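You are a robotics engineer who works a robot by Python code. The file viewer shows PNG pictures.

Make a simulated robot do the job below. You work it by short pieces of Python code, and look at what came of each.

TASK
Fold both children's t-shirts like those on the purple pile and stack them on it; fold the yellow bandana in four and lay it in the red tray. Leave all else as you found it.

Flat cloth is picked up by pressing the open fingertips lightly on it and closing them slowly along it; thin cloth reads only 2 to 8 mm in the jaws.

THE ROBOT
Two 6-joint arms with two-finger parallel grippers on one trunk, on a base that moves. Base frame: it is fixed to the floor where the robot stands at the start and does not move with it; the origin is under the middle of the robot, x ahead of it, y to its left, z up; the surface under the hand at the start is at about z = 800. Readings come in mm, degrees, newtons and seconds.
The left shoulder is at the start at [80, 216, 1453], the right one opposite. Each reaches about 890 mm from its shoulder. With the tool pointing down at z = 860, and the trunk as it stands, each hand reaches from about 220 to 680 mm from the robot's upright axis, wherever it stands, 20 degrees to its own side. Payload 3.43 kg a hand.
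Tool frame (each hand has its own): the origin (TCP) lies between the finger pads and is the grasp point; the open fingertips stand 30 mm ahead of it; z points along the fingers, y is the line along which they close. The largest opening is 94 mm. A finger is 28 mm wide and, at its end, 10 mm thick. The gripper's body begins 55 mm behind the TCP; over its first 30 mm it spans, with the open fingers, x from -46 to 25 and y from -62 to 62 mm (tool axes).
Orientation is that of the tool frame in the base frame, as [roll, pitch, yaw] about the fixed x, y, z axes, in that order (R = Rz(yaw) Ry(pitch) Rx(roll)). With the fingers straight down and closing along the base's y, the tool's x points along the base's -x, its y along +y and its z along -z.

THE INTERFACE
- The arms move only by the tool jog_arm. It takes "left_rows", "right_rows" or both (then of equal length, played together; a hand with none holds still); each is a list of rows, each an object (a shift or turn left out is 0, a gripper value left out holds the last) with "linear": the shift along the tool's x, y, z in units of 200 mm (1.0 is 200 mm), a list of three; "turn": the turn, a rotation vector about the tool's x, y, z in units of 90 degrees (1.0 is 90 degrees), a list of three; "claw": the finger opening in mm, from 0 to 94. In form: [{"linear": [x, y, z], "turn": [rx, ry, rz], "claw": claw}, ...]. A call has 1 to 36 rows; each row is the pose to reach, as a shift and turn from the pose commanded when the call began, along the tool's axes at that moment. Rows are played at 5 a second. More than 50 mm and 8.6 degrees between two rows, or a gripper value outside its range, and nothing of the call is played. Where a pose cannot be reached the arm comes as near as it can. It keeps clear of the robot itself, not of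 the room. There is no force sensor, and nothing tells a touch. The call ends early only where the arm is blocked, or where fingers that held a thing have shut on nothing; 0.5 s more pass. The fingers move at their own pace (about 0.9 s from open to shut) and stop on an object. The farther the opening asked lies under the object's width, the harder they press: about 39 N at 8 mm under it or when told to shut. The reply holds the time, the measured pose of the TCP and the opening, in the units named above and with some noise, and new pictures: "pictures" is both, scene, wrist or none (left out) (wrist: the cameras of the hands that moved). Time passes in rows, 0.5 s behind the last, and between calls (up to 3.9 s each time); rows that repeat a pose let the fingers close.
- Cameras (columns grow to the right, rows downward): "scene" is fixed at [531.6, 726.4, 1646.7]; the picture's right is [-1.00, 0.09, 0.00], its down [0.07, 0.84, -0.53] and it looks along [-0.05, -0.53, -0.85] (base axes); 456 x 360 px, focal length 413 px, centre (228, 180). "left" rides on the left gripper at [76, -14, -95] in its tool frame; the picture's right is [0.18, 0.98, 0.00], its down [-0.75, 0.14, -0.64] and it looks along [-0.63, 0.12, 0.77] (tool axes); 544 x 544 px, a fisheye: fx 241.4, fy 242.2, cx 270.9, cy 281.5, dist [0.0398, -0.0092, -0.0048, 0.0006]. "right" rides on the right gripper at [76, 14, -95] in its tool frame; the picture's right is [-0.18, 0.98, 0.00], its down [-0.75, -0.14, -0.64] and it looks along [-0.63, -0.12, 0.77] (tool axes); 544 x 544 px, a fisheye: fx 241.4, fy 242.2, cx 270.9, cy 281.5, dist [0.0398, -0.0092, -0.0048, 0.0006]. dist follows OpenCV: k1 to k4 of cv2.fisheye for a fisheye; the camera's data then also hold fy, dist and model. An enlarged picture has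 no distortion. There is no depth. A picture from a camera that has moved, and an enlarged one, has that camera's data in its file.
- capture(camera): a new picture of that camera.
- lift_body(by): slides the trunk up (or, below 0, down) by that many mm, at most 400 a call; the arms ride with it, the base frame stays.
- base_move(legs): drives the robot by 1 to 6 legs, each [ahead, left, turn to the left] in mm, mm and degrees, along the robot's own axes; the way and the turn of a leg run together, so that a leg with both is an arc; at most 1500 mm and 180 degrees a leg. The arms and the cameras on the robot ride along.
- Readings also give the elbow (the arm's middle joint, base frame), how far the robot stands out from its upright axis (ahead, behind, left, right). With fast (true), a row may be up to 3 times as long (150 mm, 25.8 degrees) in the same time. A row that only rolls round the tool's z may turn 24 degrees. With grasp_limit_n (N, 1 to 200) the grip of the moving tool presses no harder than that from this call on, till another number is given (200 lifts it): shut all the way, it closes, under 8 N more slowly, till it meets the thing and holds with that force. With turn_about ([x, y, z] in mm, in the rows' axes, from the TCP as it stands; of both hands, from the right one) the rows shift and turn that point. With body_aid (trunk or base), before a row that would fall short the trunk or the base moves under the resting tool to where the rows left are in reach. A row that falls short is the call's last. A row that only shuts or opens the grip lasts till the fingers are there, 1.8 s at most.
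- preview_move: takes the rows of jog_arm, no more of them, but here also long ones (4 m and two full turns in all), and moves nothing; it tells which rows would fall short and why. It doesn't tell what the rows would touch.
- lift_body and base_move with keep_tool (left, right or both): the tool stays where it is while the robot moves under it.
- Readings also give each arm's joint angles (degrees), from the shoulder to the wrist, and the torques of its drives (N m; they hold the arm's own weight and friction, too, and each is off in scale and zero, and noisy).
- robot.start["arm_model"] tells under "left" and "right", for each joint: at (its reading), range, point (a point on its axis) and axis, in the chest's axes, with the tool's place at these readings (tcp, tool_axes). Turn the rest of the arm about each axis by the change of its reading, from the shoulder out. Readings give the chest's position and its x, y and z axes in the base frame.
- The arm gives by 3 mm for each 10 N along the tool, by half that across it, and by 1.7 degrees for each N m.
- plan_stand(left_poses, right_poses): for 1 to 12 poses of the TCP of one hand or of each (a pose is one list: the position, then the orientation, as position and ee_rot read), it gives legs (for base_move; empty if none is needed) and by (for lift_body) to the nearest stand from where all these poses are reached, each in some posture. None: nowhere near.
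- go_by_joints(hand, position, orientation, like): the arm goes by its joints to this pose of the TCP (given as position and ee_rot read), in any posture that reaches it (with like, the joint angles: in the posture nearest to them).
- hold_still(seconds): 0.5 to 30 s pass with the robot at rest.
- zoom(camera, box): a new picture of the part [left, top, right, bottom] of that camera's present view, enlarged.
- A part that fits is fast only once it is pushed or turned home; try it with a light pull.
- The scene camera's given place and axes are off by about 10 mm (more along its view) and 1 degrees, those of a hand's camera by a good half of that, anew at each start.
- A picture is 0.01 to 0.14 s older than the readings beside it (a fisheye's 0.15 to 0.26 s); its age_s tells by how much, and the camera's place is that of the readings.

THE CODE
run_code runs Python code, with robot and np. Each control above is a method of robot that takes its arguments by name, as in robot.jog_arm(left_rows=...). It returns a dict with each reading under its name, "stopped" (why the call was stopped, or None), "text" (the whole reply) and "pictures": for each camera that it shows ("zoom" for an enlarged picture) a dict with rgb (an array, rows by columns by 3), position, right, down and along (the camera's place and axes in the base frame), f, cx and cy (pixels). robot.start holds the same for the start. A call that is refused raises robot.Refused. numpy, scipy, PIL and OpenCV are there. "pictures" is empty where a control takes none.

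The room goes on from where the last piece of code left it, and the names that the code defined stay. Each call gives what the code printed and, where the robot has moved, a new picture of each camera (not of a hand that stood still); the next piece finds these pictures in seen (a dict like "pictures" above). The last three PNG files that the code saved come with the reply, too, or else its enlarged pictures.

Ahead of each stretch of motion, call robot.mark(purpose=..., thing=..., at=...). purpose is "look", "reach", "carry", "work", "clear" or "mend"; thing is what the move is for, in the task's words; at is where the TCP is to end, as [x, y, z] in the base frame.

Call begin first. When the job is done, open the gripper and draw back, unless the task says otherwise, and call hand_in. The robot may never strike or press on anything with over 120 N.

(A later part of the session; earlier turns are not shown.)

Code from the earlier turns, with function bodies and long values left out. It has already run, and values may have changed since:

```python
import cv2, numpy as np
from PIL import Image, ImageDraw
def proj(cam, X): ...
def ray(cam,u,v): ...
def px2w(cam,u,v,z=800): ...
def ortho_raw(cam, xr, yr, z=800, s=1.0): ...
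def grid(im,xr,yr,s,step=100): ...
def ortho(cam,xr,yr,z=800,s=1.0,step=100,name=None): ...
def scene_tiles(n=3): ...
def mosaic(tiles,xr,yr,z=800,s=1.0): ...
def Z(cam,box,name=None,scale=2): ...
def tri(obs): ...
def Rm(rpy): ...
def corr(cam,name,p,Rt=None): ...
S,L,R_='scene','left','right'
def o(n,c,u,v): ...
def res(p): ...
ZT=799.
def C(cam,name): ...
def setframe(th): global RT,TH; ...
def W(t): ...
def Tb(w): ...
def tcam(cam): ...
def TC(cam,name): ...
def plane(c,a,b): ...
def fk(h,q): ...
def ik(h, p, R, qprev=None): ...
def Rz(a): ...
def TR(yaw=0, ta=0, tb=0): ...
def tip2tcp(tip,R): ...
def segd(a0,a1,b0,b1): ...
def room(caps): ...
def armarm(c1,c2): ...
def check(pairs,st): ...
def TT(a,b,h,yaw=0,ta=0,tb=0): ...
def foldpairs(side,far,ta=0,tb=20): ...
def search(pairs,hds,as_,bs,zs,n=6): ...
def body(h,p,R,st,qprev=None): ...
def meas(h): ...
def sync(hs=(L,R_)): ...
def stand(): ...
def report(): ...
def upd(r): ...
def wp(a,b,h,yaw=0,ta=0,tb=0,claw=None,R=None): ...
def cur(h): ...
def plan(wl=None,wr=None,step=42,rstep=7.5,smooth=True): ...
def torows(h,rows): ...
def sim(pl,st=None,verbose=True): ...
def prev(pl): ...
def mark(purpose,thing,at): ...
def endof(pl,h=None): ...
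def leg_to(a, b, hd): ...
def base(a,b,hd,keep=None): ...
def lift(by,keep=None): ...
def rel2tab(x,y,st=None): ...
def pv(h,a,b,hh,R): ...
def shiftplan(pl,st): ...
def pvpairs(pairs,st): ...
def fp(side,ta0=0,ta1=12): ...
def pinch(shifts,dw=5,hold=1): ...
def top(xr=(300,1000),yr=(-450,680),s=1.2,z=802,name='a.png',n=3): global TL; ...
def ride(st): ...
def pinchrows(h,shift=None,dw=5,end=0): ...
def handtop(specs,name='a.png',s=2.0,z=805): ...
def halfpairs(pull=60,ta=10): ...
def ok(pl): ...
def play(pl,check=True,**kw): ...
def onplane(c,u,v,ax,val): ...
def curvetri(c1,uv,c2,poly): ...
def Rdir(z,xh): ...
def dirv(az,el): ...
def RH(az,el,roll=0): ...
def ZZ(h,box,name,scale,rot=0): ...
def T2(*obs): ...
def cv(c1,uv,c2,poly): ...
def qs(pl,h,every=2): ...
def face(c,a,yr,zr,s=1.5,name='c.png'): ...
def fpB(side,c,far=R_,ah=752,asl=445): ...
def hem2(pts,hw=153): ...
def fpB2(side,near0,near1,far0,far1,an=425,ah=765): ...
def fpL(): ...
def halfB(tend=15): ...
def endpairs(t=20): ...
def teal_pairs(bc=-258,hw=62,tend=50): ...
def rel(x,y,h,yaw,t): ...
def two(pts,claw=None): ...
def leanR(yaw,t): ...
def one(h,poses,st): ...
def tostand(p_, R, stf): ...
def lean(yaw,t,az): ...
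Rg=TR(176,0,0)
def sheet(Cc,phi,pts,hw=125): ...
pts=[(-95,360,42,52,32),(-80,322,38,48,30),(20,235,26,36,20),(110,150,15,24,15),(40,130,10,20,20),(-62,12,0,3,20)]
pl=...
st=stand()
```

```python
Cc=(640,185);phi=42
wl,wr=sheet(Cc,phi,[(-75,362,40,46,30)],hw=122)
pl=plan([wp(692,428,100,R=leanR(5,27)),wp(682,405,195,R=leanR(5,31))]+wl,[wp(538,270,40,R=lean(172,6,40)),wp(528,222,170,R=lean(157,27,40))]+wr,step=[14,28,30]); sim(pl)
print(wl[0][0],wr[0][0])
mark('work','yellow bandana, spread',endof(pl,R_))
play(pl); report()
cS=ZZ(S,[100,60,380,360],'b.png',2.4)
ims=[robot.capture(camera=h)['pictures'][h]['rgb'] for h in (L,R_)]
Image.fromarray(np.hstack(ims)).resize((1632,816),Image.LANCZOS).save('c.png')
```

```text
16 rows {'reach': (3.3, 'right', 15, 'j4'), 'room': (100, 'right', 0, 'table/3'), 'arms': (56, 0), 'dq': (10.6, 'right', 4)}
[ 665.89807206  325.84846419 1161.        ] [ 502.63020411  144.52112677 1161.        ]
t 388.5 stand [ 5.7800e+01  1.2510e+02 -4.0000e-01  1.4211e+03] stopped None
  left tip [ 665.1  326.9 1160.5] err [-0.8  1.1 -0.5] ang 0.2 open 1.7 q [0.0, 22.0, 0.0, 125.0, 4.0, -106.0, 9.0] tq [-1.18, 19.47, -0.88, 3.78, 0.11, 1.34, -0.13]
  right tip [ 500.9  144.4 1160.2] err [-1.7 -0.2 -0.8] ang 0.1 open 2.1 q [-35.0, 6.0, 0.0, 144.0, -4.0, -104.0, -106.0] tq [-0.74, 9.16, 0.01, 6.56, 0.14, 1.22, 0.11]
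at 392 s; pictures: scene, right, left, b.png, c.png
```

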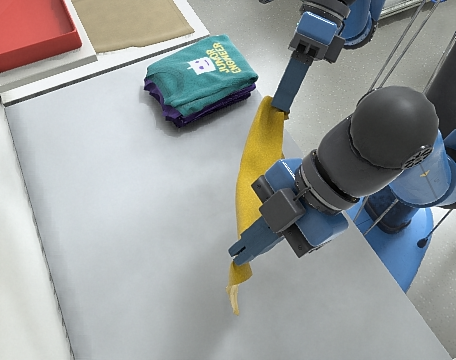

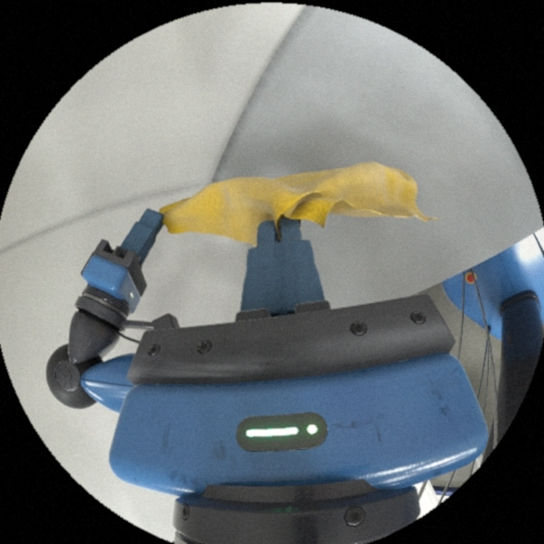

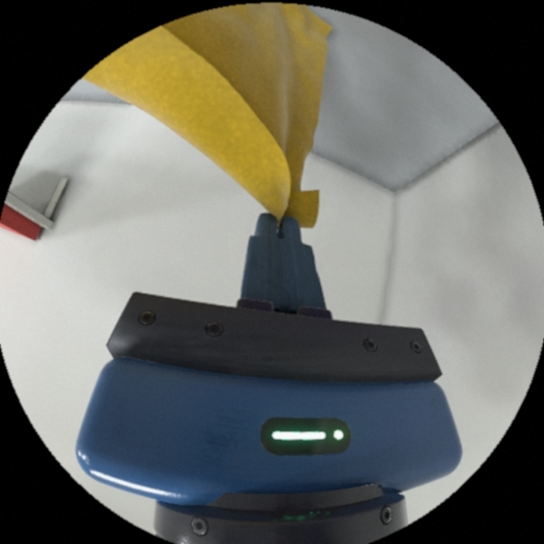

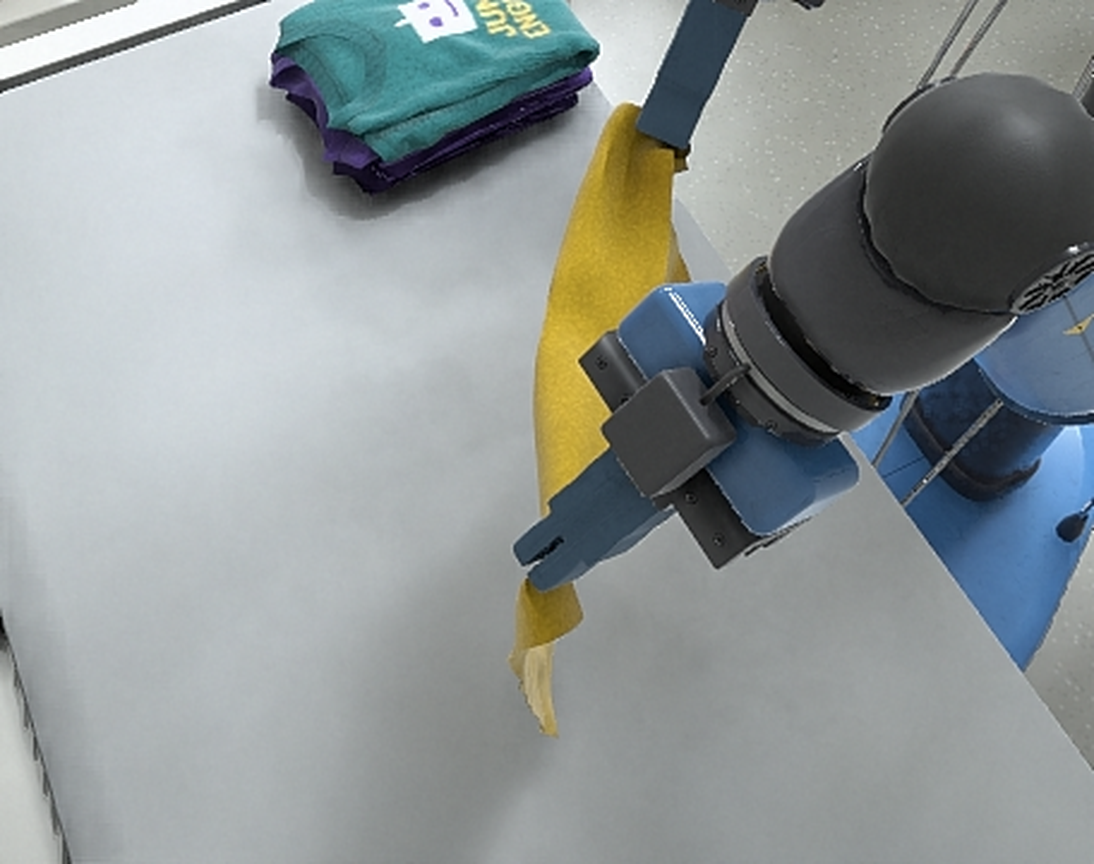

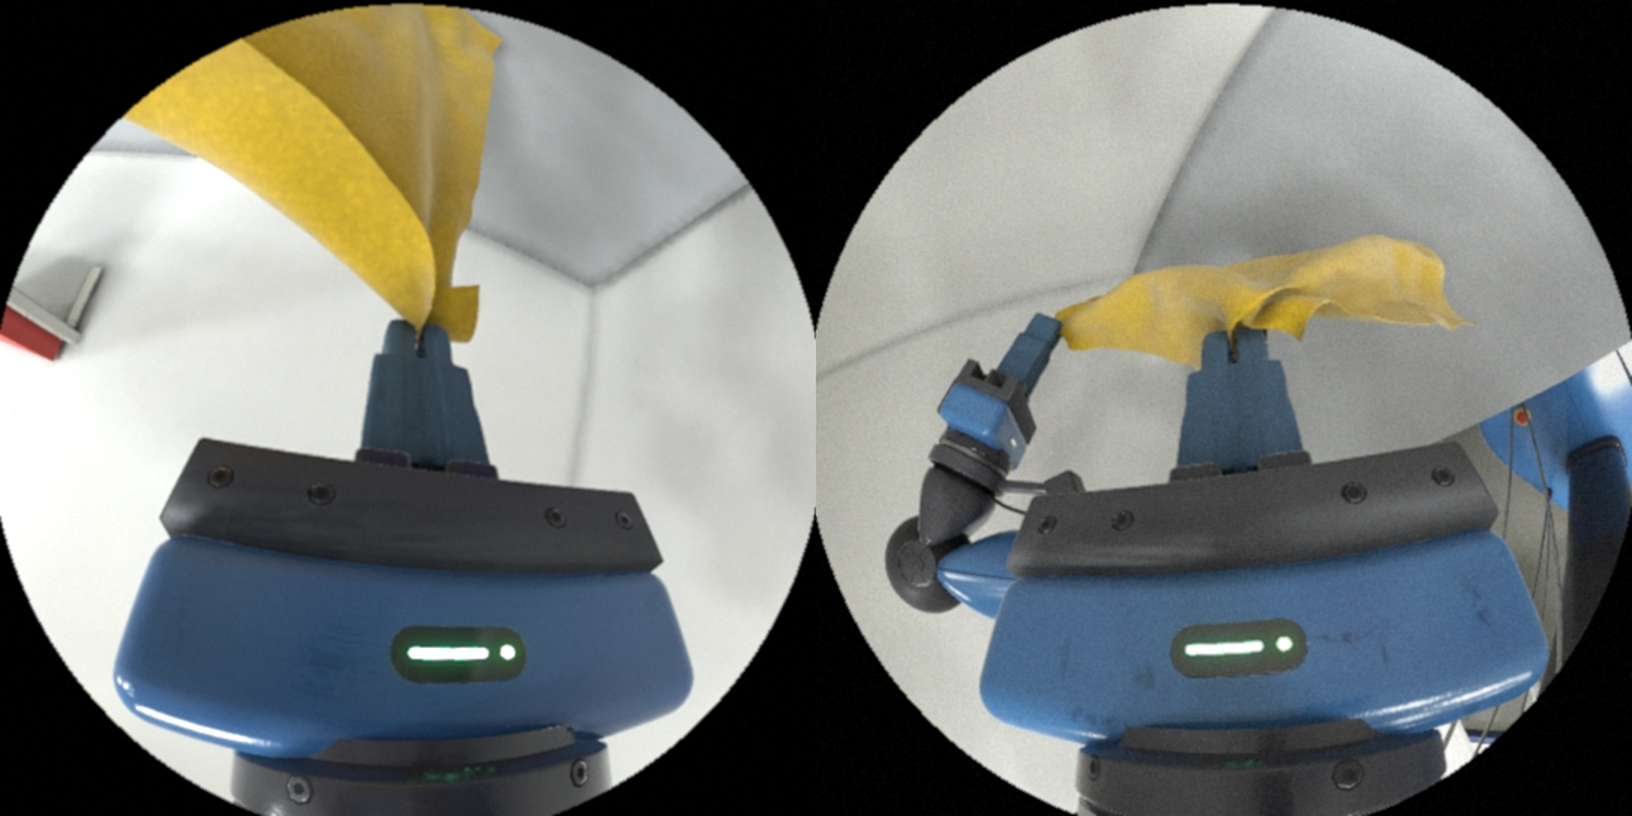

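```python
cR=ZZ(R_,[150,120,450,290],'a.png',2.2)
cL=ZZ(L,[80,0,370,260],'b.png',2.0)
cS=ZZ(S,[195,80,325,330],'c.png',2.6)
report()
```

```text
t 388.5 stand [ 5.7800e+01  1.2510e+02 -4.0000e-01  1.4211e+03] stopped None
  left tip [ 665.1  326.9 1160.5] err [-0.8  1.1 -0.5] ang 0.2 open 1.7 q [0.0, 22.0, 0.0, 125.0, 4.0, -106.0, 9.0] tq [-1.18, 19.47, -0.88, 3.78, 0.11, 1.34, -0.13]
  right tip [ 500.9  144.4 1160.2] err [-1.7 -0.2 -0.8] ang 0.1 open 2.1 q [-35.0, 6.0, 0.0, 144.0, -4.0, -104.0, -106.0] tq [-0.74, 9.16, 0.01, 6.56, 0.14, 1.22, 0.11]
at 392 s; pictures: a.png, b.png, c.png
```

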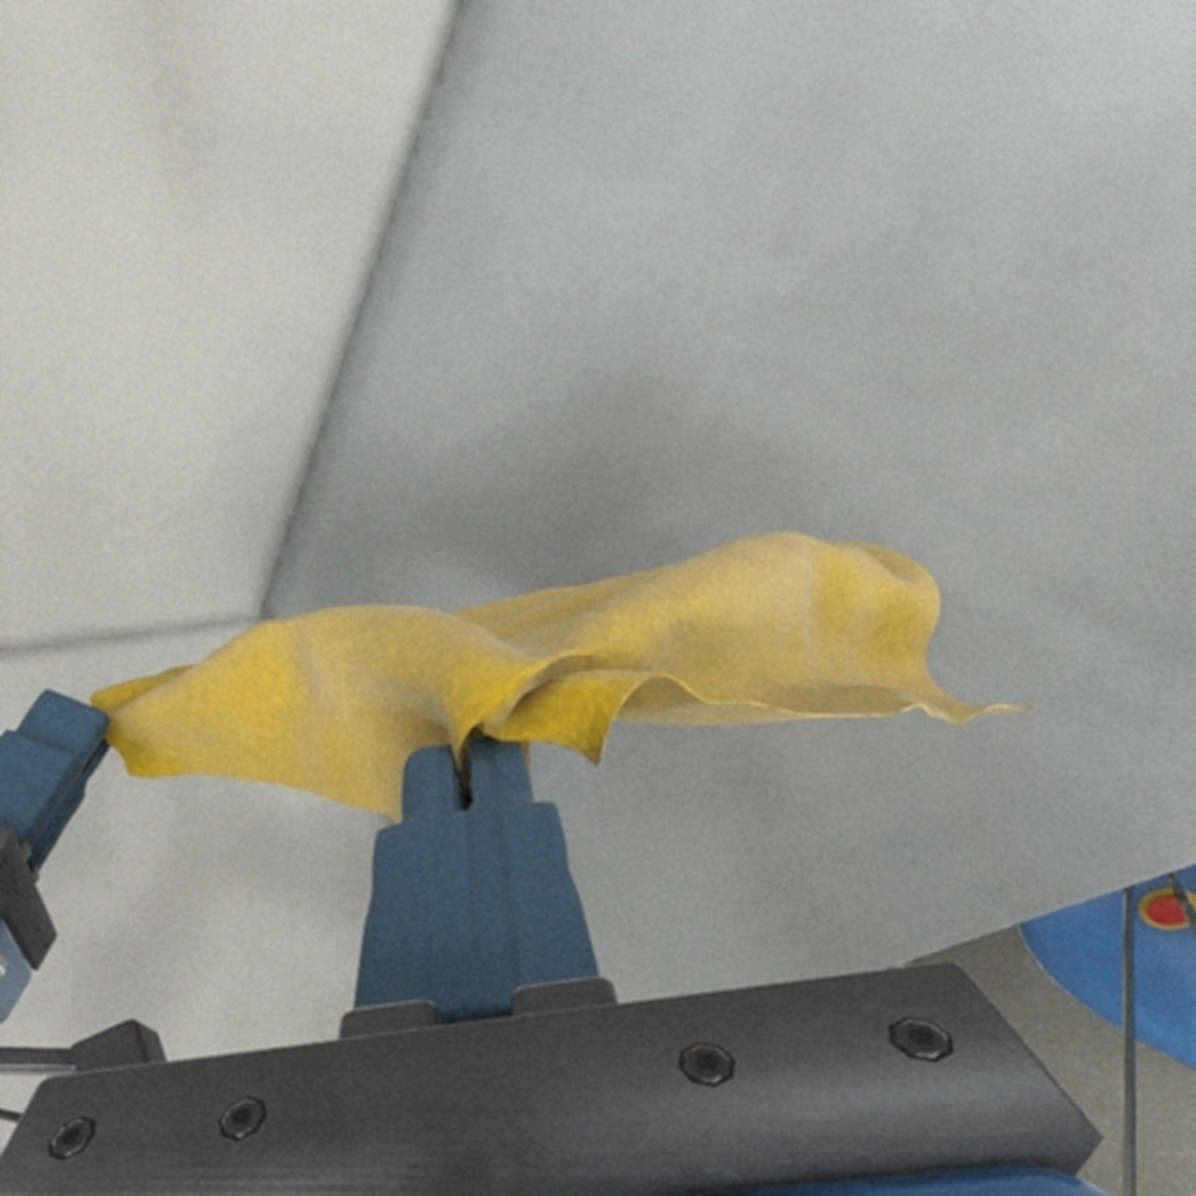

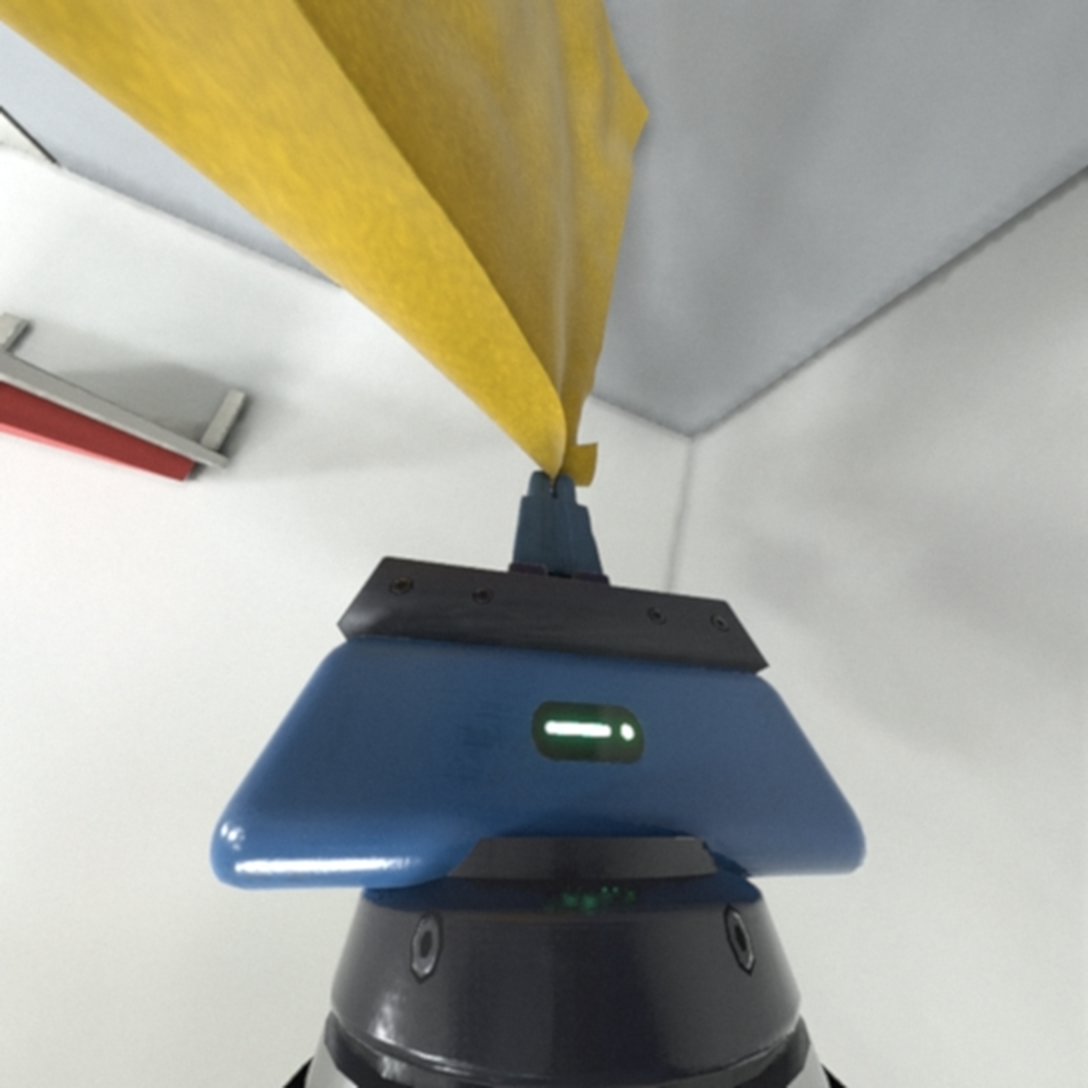

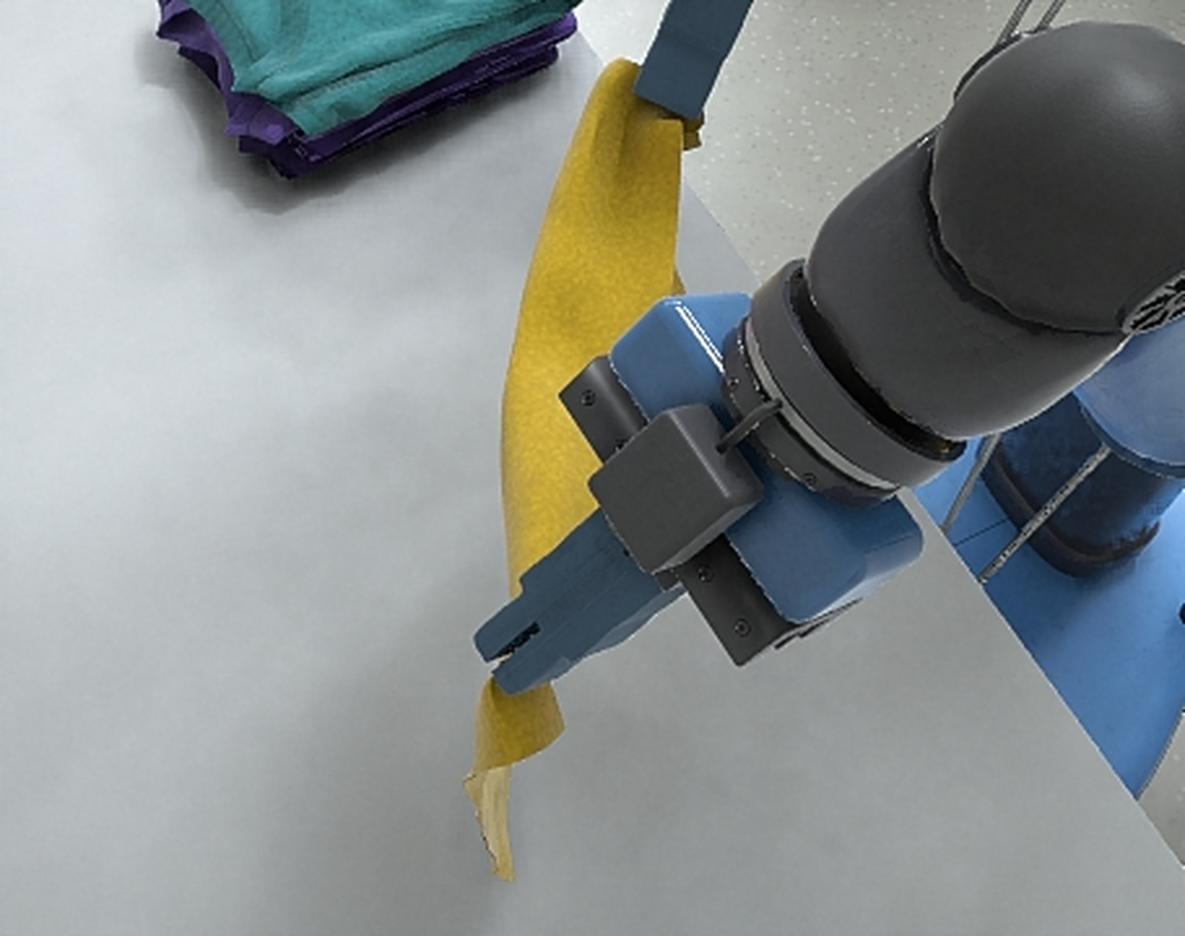

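```python
BL=T2((cS,512,880),(cL,648,115)); print('bottom left',BL)
e=np.array([np.sin(np.radians(phi)),np.cos(np.radians(phi))]); n=np.array([e[1],-e[0]])
def en(p): d=np.array(p[:2])-np.array(Cc); return np.array([d@e,d@n,p[2]]).round()
print(en(BL[0]))
p=onplane(cR,1030/2.2,710/2.2,2,BL[0][2]); print('bottom right (same z)',p,en(p))
for uv in ((680,130),(677,200),(672,280)): 
    p,err=cv(cS,uv,cR,[(400,822),(350,805),(300,790),(240,780),(180,775),(130,775)]); print('edge',p,en(p),err)
print('right tail',T2((cS,698,148),(cR,600,765)),'left tail',T2((cS,564,728),(cL,597,443)),T2((cS,475,770),(cL,592,487)))
```

```text
bottom left (array([658. , 322.3, 828.4]), array([0.5, 0.5]))
[114. -78. 828.]
bottom right (same z) [442. 132. 828.] [-172. -112.  828.]
edge [ 509.1  161.8 1165.7] [-105.  -82. 1166.] 2.3
edge [ 517.9  181.7 1149.2] [ -84.  -89. 1149.] 0.4
edge [ 533.2  207.2 1136.3] [ -55.  -94. 1136.] 0.0
right tail (array([ 491. ,  142.4, 1123.2]), array([9., 9.])) left tail (array([ 655.3,  344.7, 1124.5]), array([0.2, 0.2])) (array([ 688.6,  352.6, 1136.6]), array([5.9, 5.9]))
at 392 s; pictures: none, as the robot has not moved
```

```python
wl0,wr0=sheet(Cc,phi,[(-78,345,39,45,30)],hw=128)
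wl,wr=sheet(Cc,phi,[(-30,318,36,42,28),(30,268,31,37,24),(85,205,25,30,20),(112,160,20,25,16)],hw=129)
pl=plan(wl0+wl,wr0+wr,step=[9,40,42,42,28]); sim(pl)
mark('work','yellow bandana, first fold',endof(pl,R_))
play(pl); report()
cS=ZZ(S,[90,110,370,360],'b.png',2.4)
ims=[robot.capture(camera=h)['pictures'][h]['rgb'] for h in (L,R_)]
Image.fromarray(np.hstack(ims)).resize((1632,816),Image.LANCZOS).save('c.png')
top((380,900),(-100,480),1.9,803,'a.png')
```

```text
12 rows {'reach': (2.7, 'right', 0, 'j4'), 'room': (65, 'right', 11, 'shelf/5'), 'arms': (134, 11), 'dq': (12.1, 'left', 11)}
t 394.6 stand [ 5.7200e+01  1.2500e+02 -4.0000e-01  1.4211e+03] stopped None
  left tip [808.  205.4 958.7] err [-1.7 -0.4 -0.3] ang 0.4 open 1.7 q [-12.0, 45.0, 0.0, 50.0, -2.0, -74.0, 19.0] tq [-1.95, 29.34, -0.84, 6.25, 0.0, 0.56, -0.17]
  right tip [635.6  13.5 959.3] err [-1.5 -0.8  0.2] ang 0.4 open 2.1 q [-11.0, 11.0, 0.0, 104.0, 2.0, -89.0, -127.0] tq [-1.03, 12.19, 0.39, 9.11, 0.12, 0.53, 0.21]
at 395 s; pictures: scene, right, left, b.png, c.png, a.png
```

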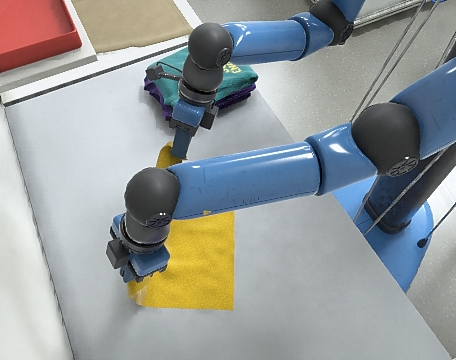

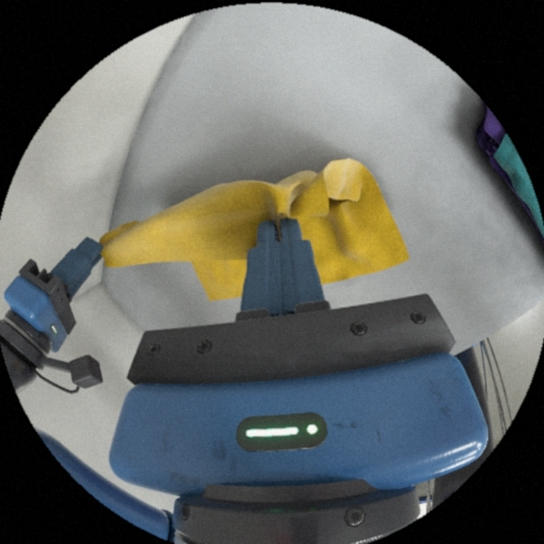

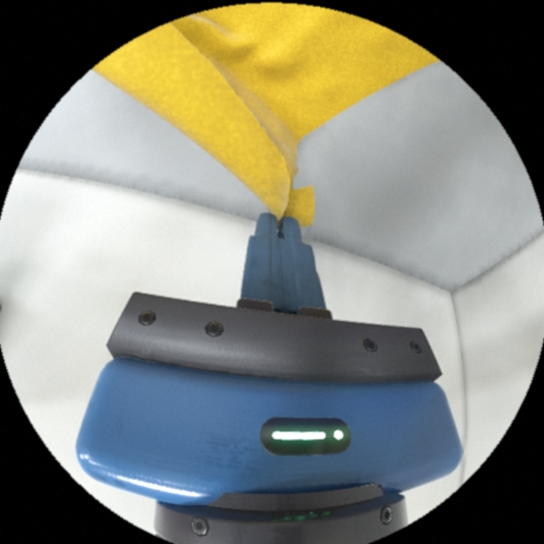

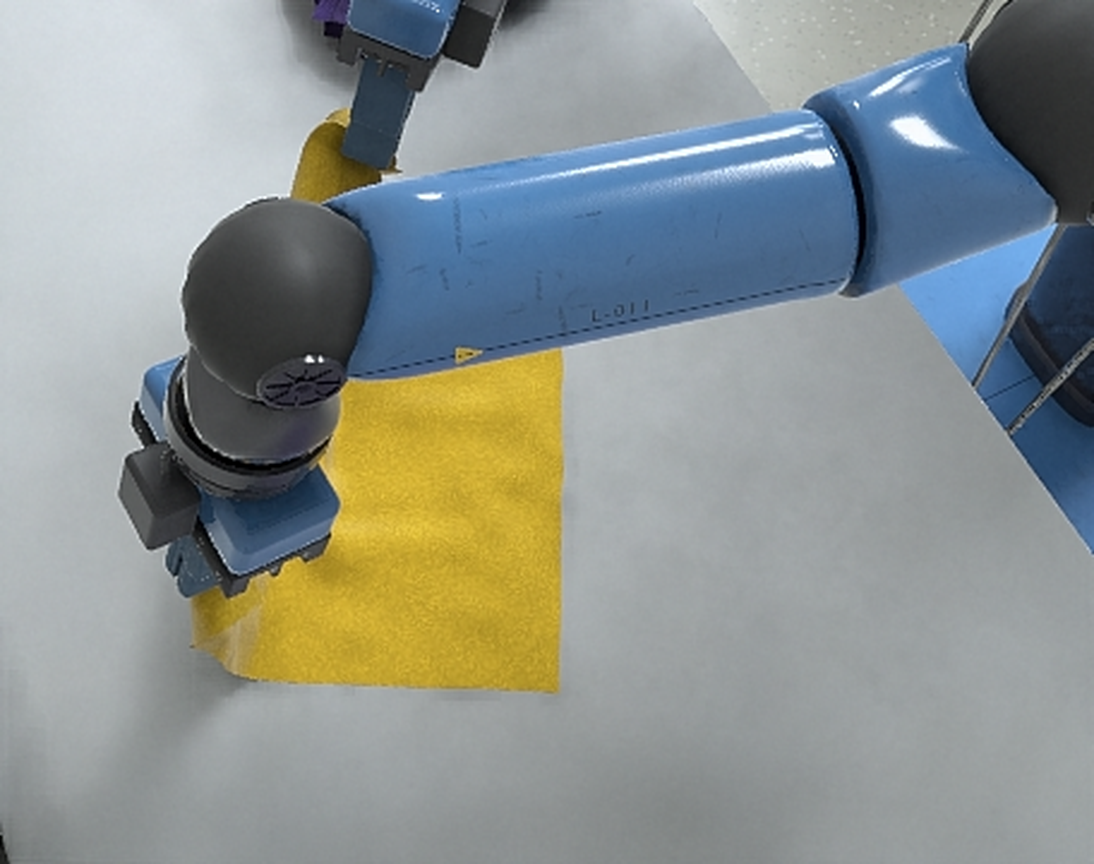

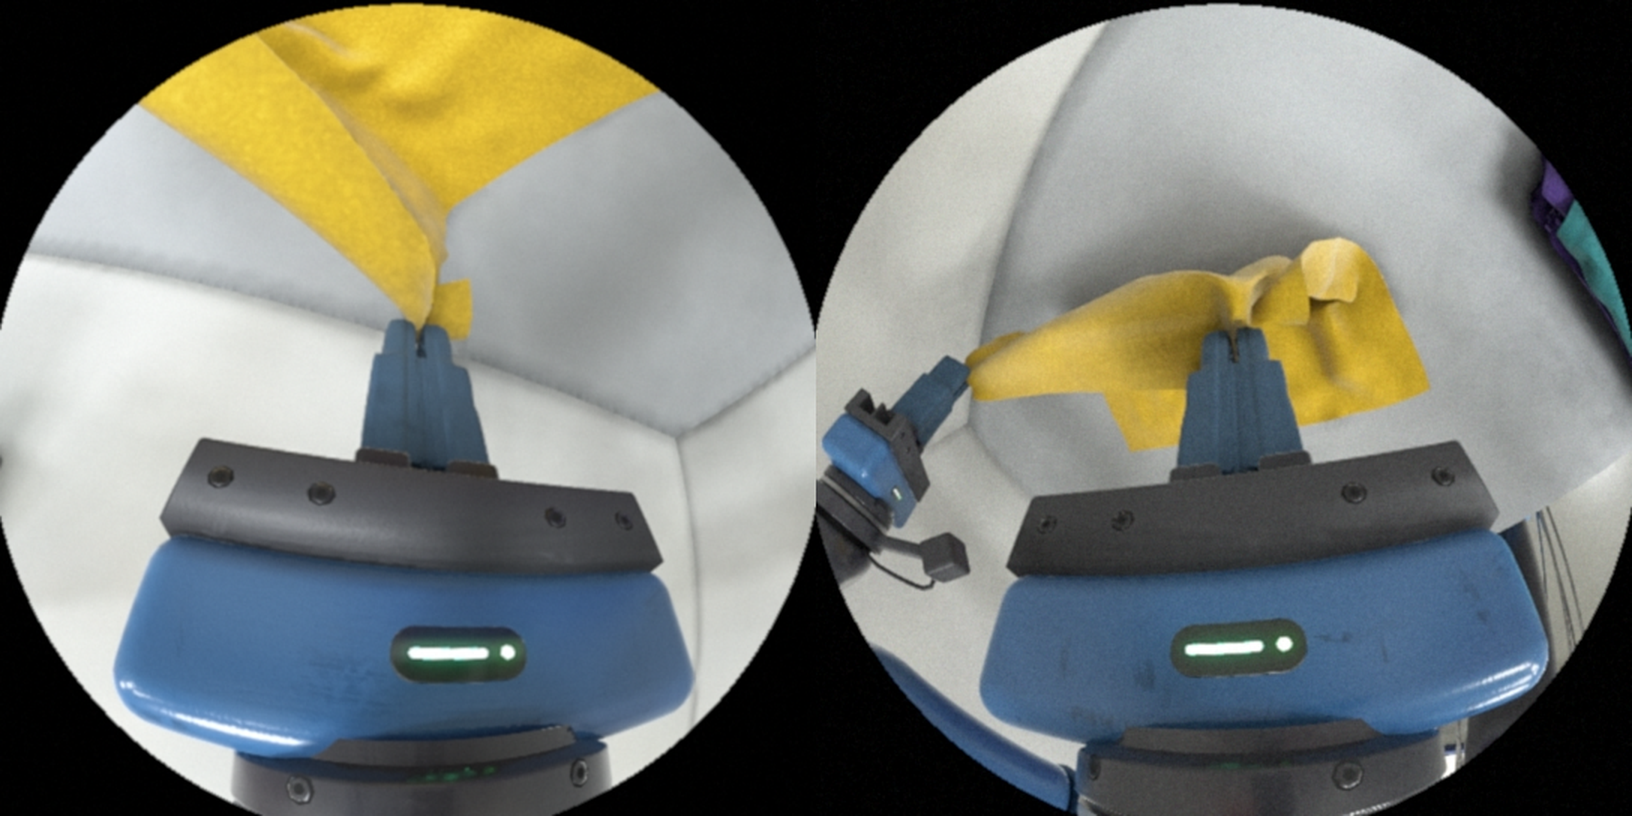

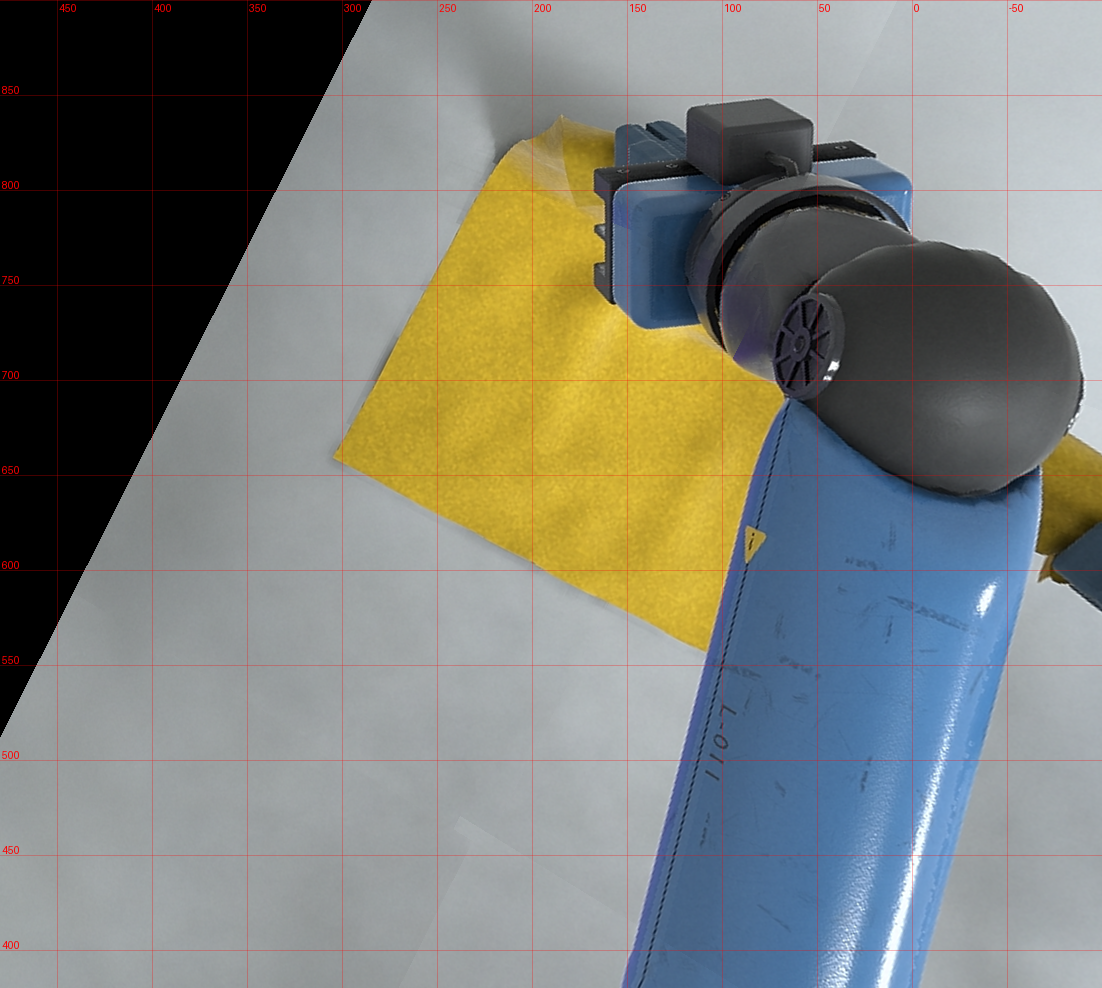

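```python
handtop([(R_,(430,880),(-150,340))],'a.png',2.2,802)
cR=ZZ(R_,[190,130,430,320],'b.png',2.2)
cL=ZZ(L,[130,0,450,240],'c.png',2.0)
```

```text
at 395 s; pictures: a.png, b.png, c.png
```

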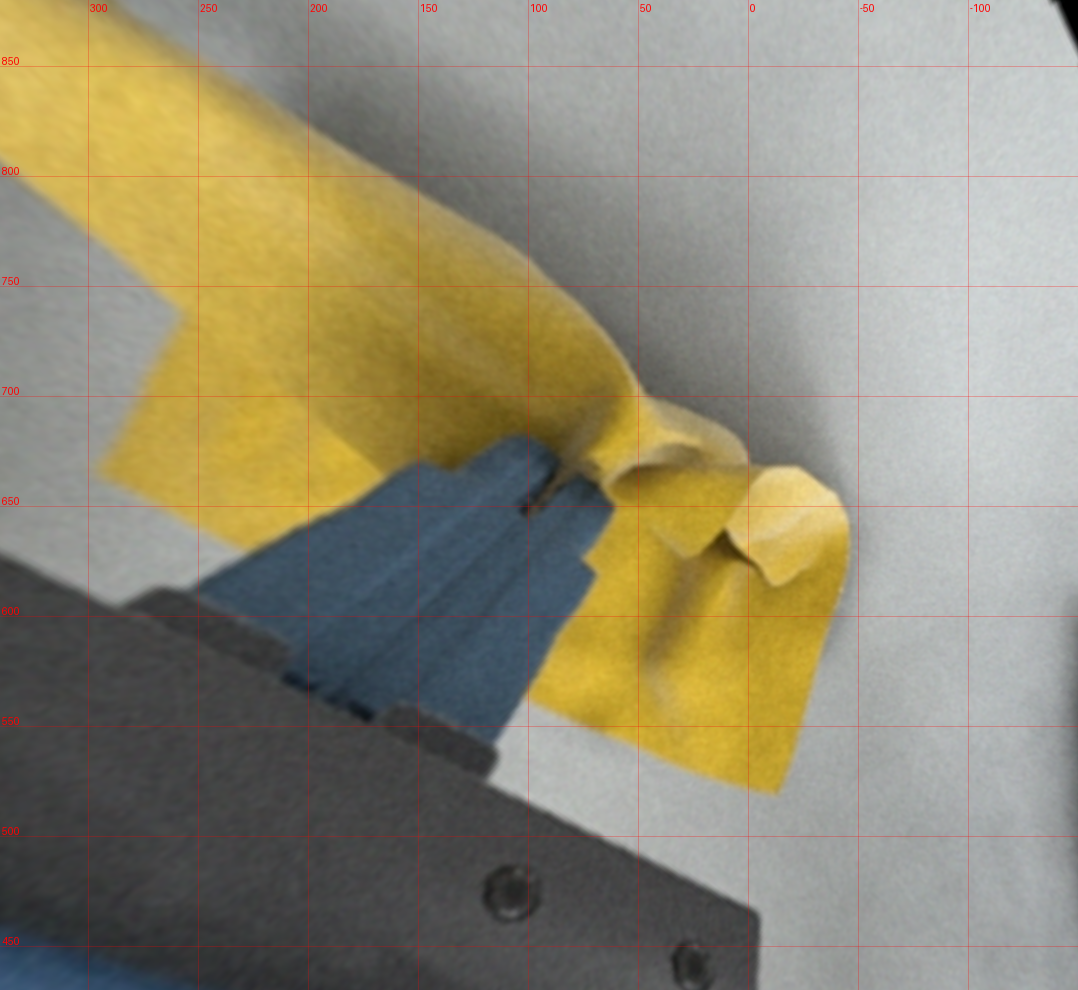

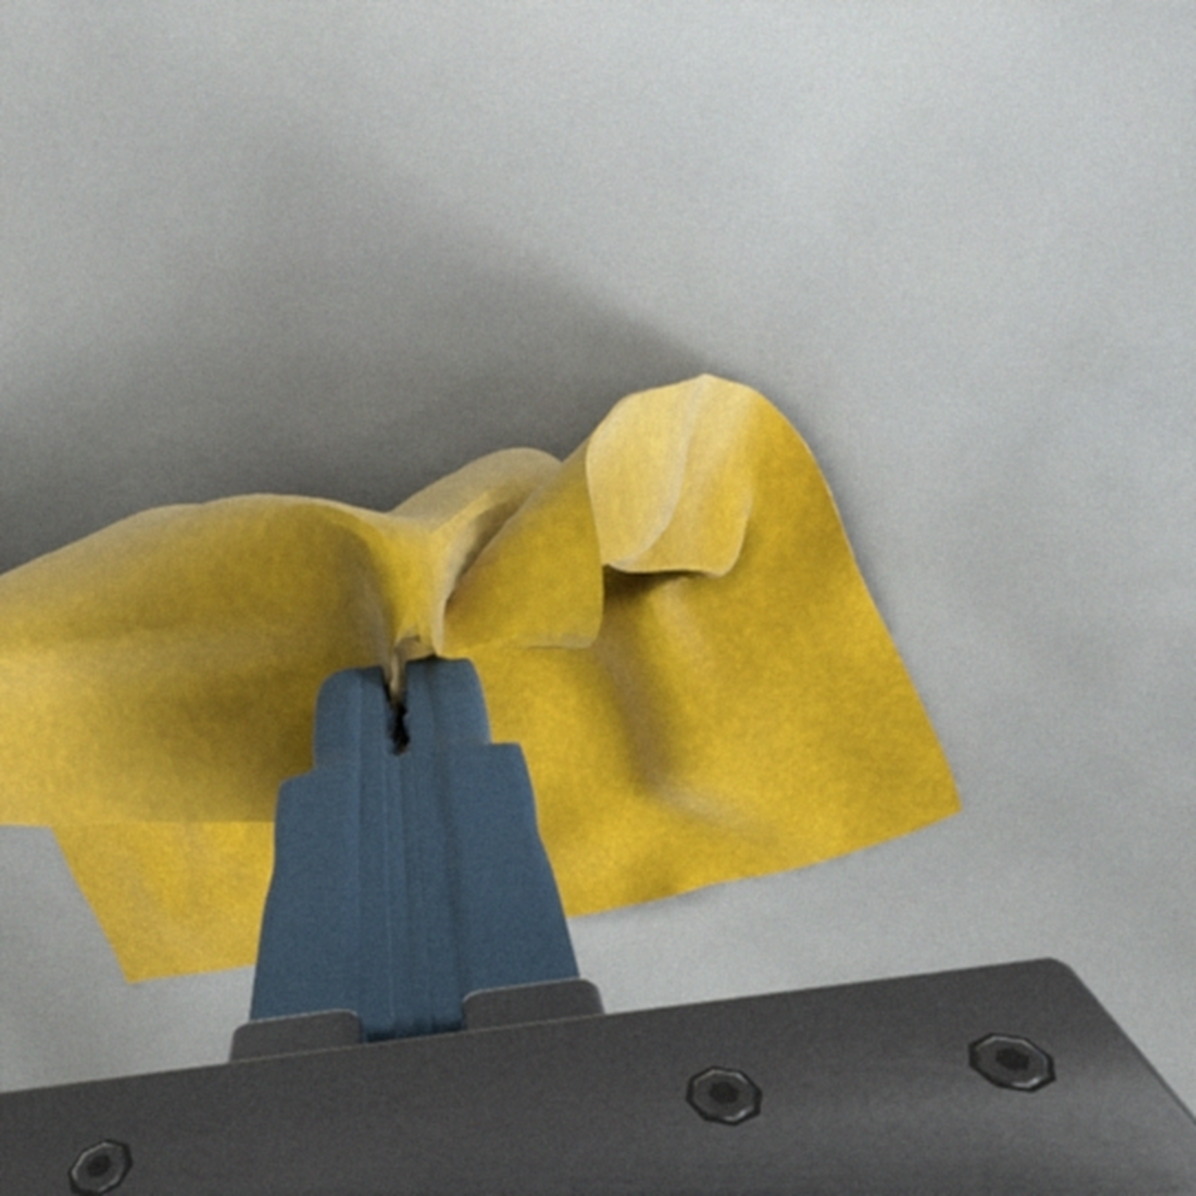

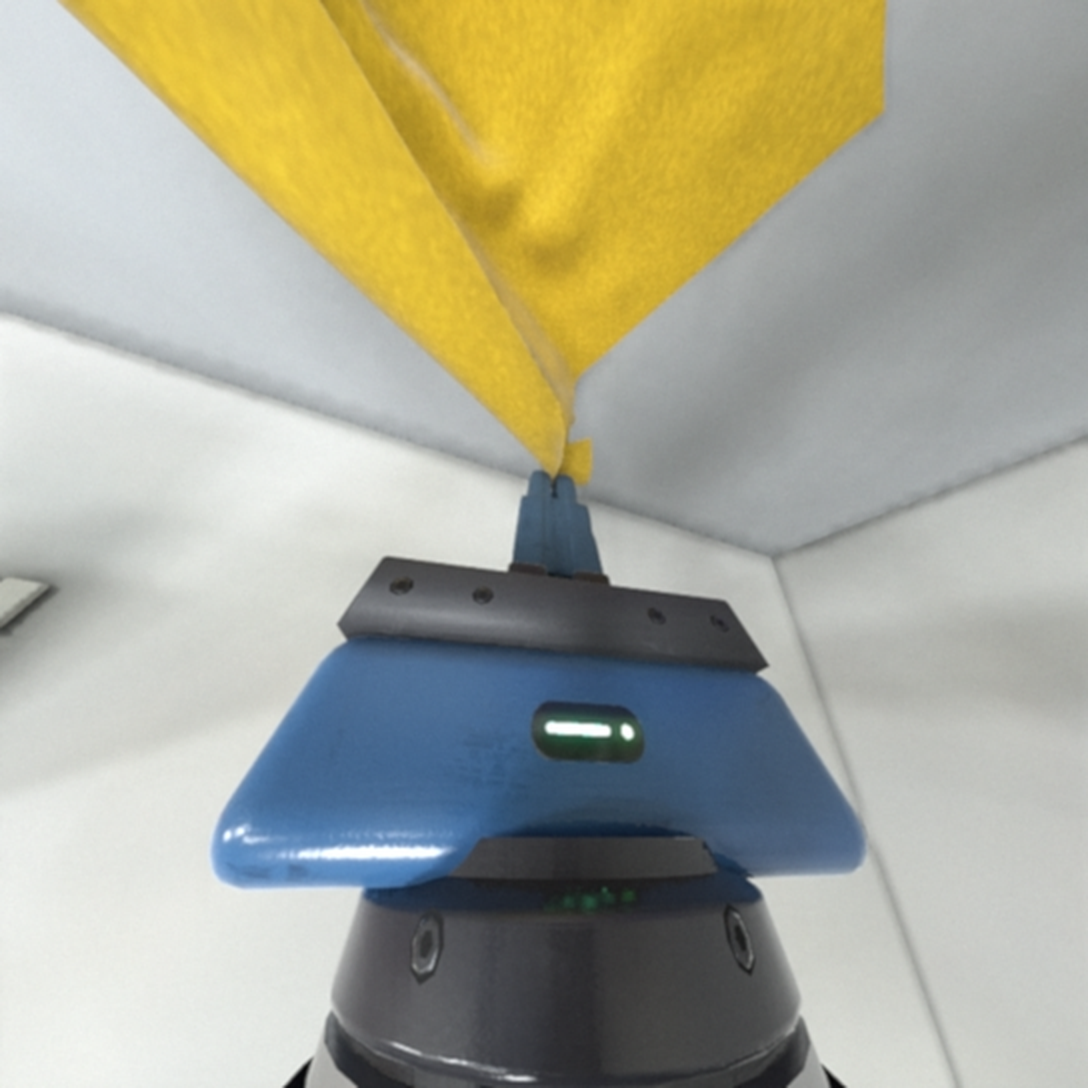

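```python
BLc=np.array([660.,303]); BRc=np.array([519.,-13]); phi=24
e=np.array([np.sin(np.radians(phi)),np.cos(np.radians(phi))]); n=np.array([e[1],-e[0]])
def LP(nn,ee,h,t,yaw=25): return wp(*(BLc+nn*n-ee*e),h,R=lean(yaw,t,-5))
def RP(nn,ee,h,t,yaw=156,az=16): return wp(*(BRc+nn*n+ee*e),h,R=lean(yaw,t,az))
wl=[LP(172,24,152,20,14),LP(120,20,128,15,20),LP(68,17,82,10,25),LP(44,16,42,6,25)]
wr=[RP(148,60,145,28,145),RP(105,54,125,22,152),RP(55,49,80,12,156),RP(28,46,42,5,156)]
pl=plan(wl,wr,step=[16,22,22,18]); sim(pl); print(ok(pl)); print([round(np.linalg.norm(a[0]-b[0])) for a,b in zip(wl,wr)])
```

```text
14 rows {'reach': (22.7, 'right', 13, 'j6'), 'room': (35, 'right', 2, 'shelf/5'), 'arms': (137, 0), 'dq': (5.0, 'left', 5)}
True
[263, 272, 280, 284]
at 395 s; pictures: scene
```

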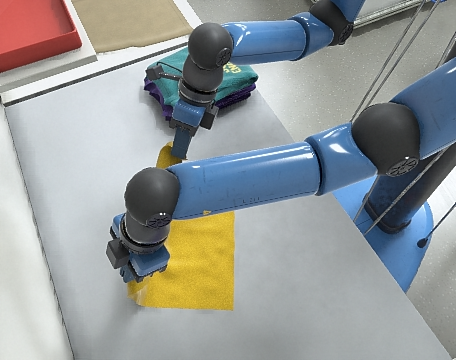

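```python
mark('work','yellow bandana, first fold',endof(pl,R_))
play(pl); report()
cS=ZZ(S,[90,110,370,360],'b.png',2.4)
handtop([(L,(480,880),(60,380)),(R_,(480,880),(-130,190))],'a.png',2.2,803)
ims=[robot.capture(camera=h)['pictures'][h]['rgb'] for h in (L,R_)]
Image.fromarray(np.hstack(ims)).resize((1632,816),Image.LANCZOS).save('c.png')
```

```text
t 398.4 stand [ 5.8100e+01  1.2500e+02 -4.0000e-01  1.4211e+03] stopped None
  left tip [690.  265.3 839.7] err [-3.3 -4.6 -1.2] ang 1.4 open 1.7 q [-7.0, 31.0, 0.0, 56.0, 1.0, -81.0, 32.0] tq [5.07, 26.98, -1.1, 6.11, -2.76, 1.6, -0.22]
  right tip [566.4  22.9 842. ] err [2.6 4.7 0.9] ang 1.4 open 2.1 q [-15.0, 10.0, 0.0, 87.0, 1.0, -91.0, -142.0] tq [7.33, 6.3, 0.04, 6.2, -1.71, -2.59, 0.22]
at 398 s; pictures: scene, right, left, b.png, a.png, c.png
```

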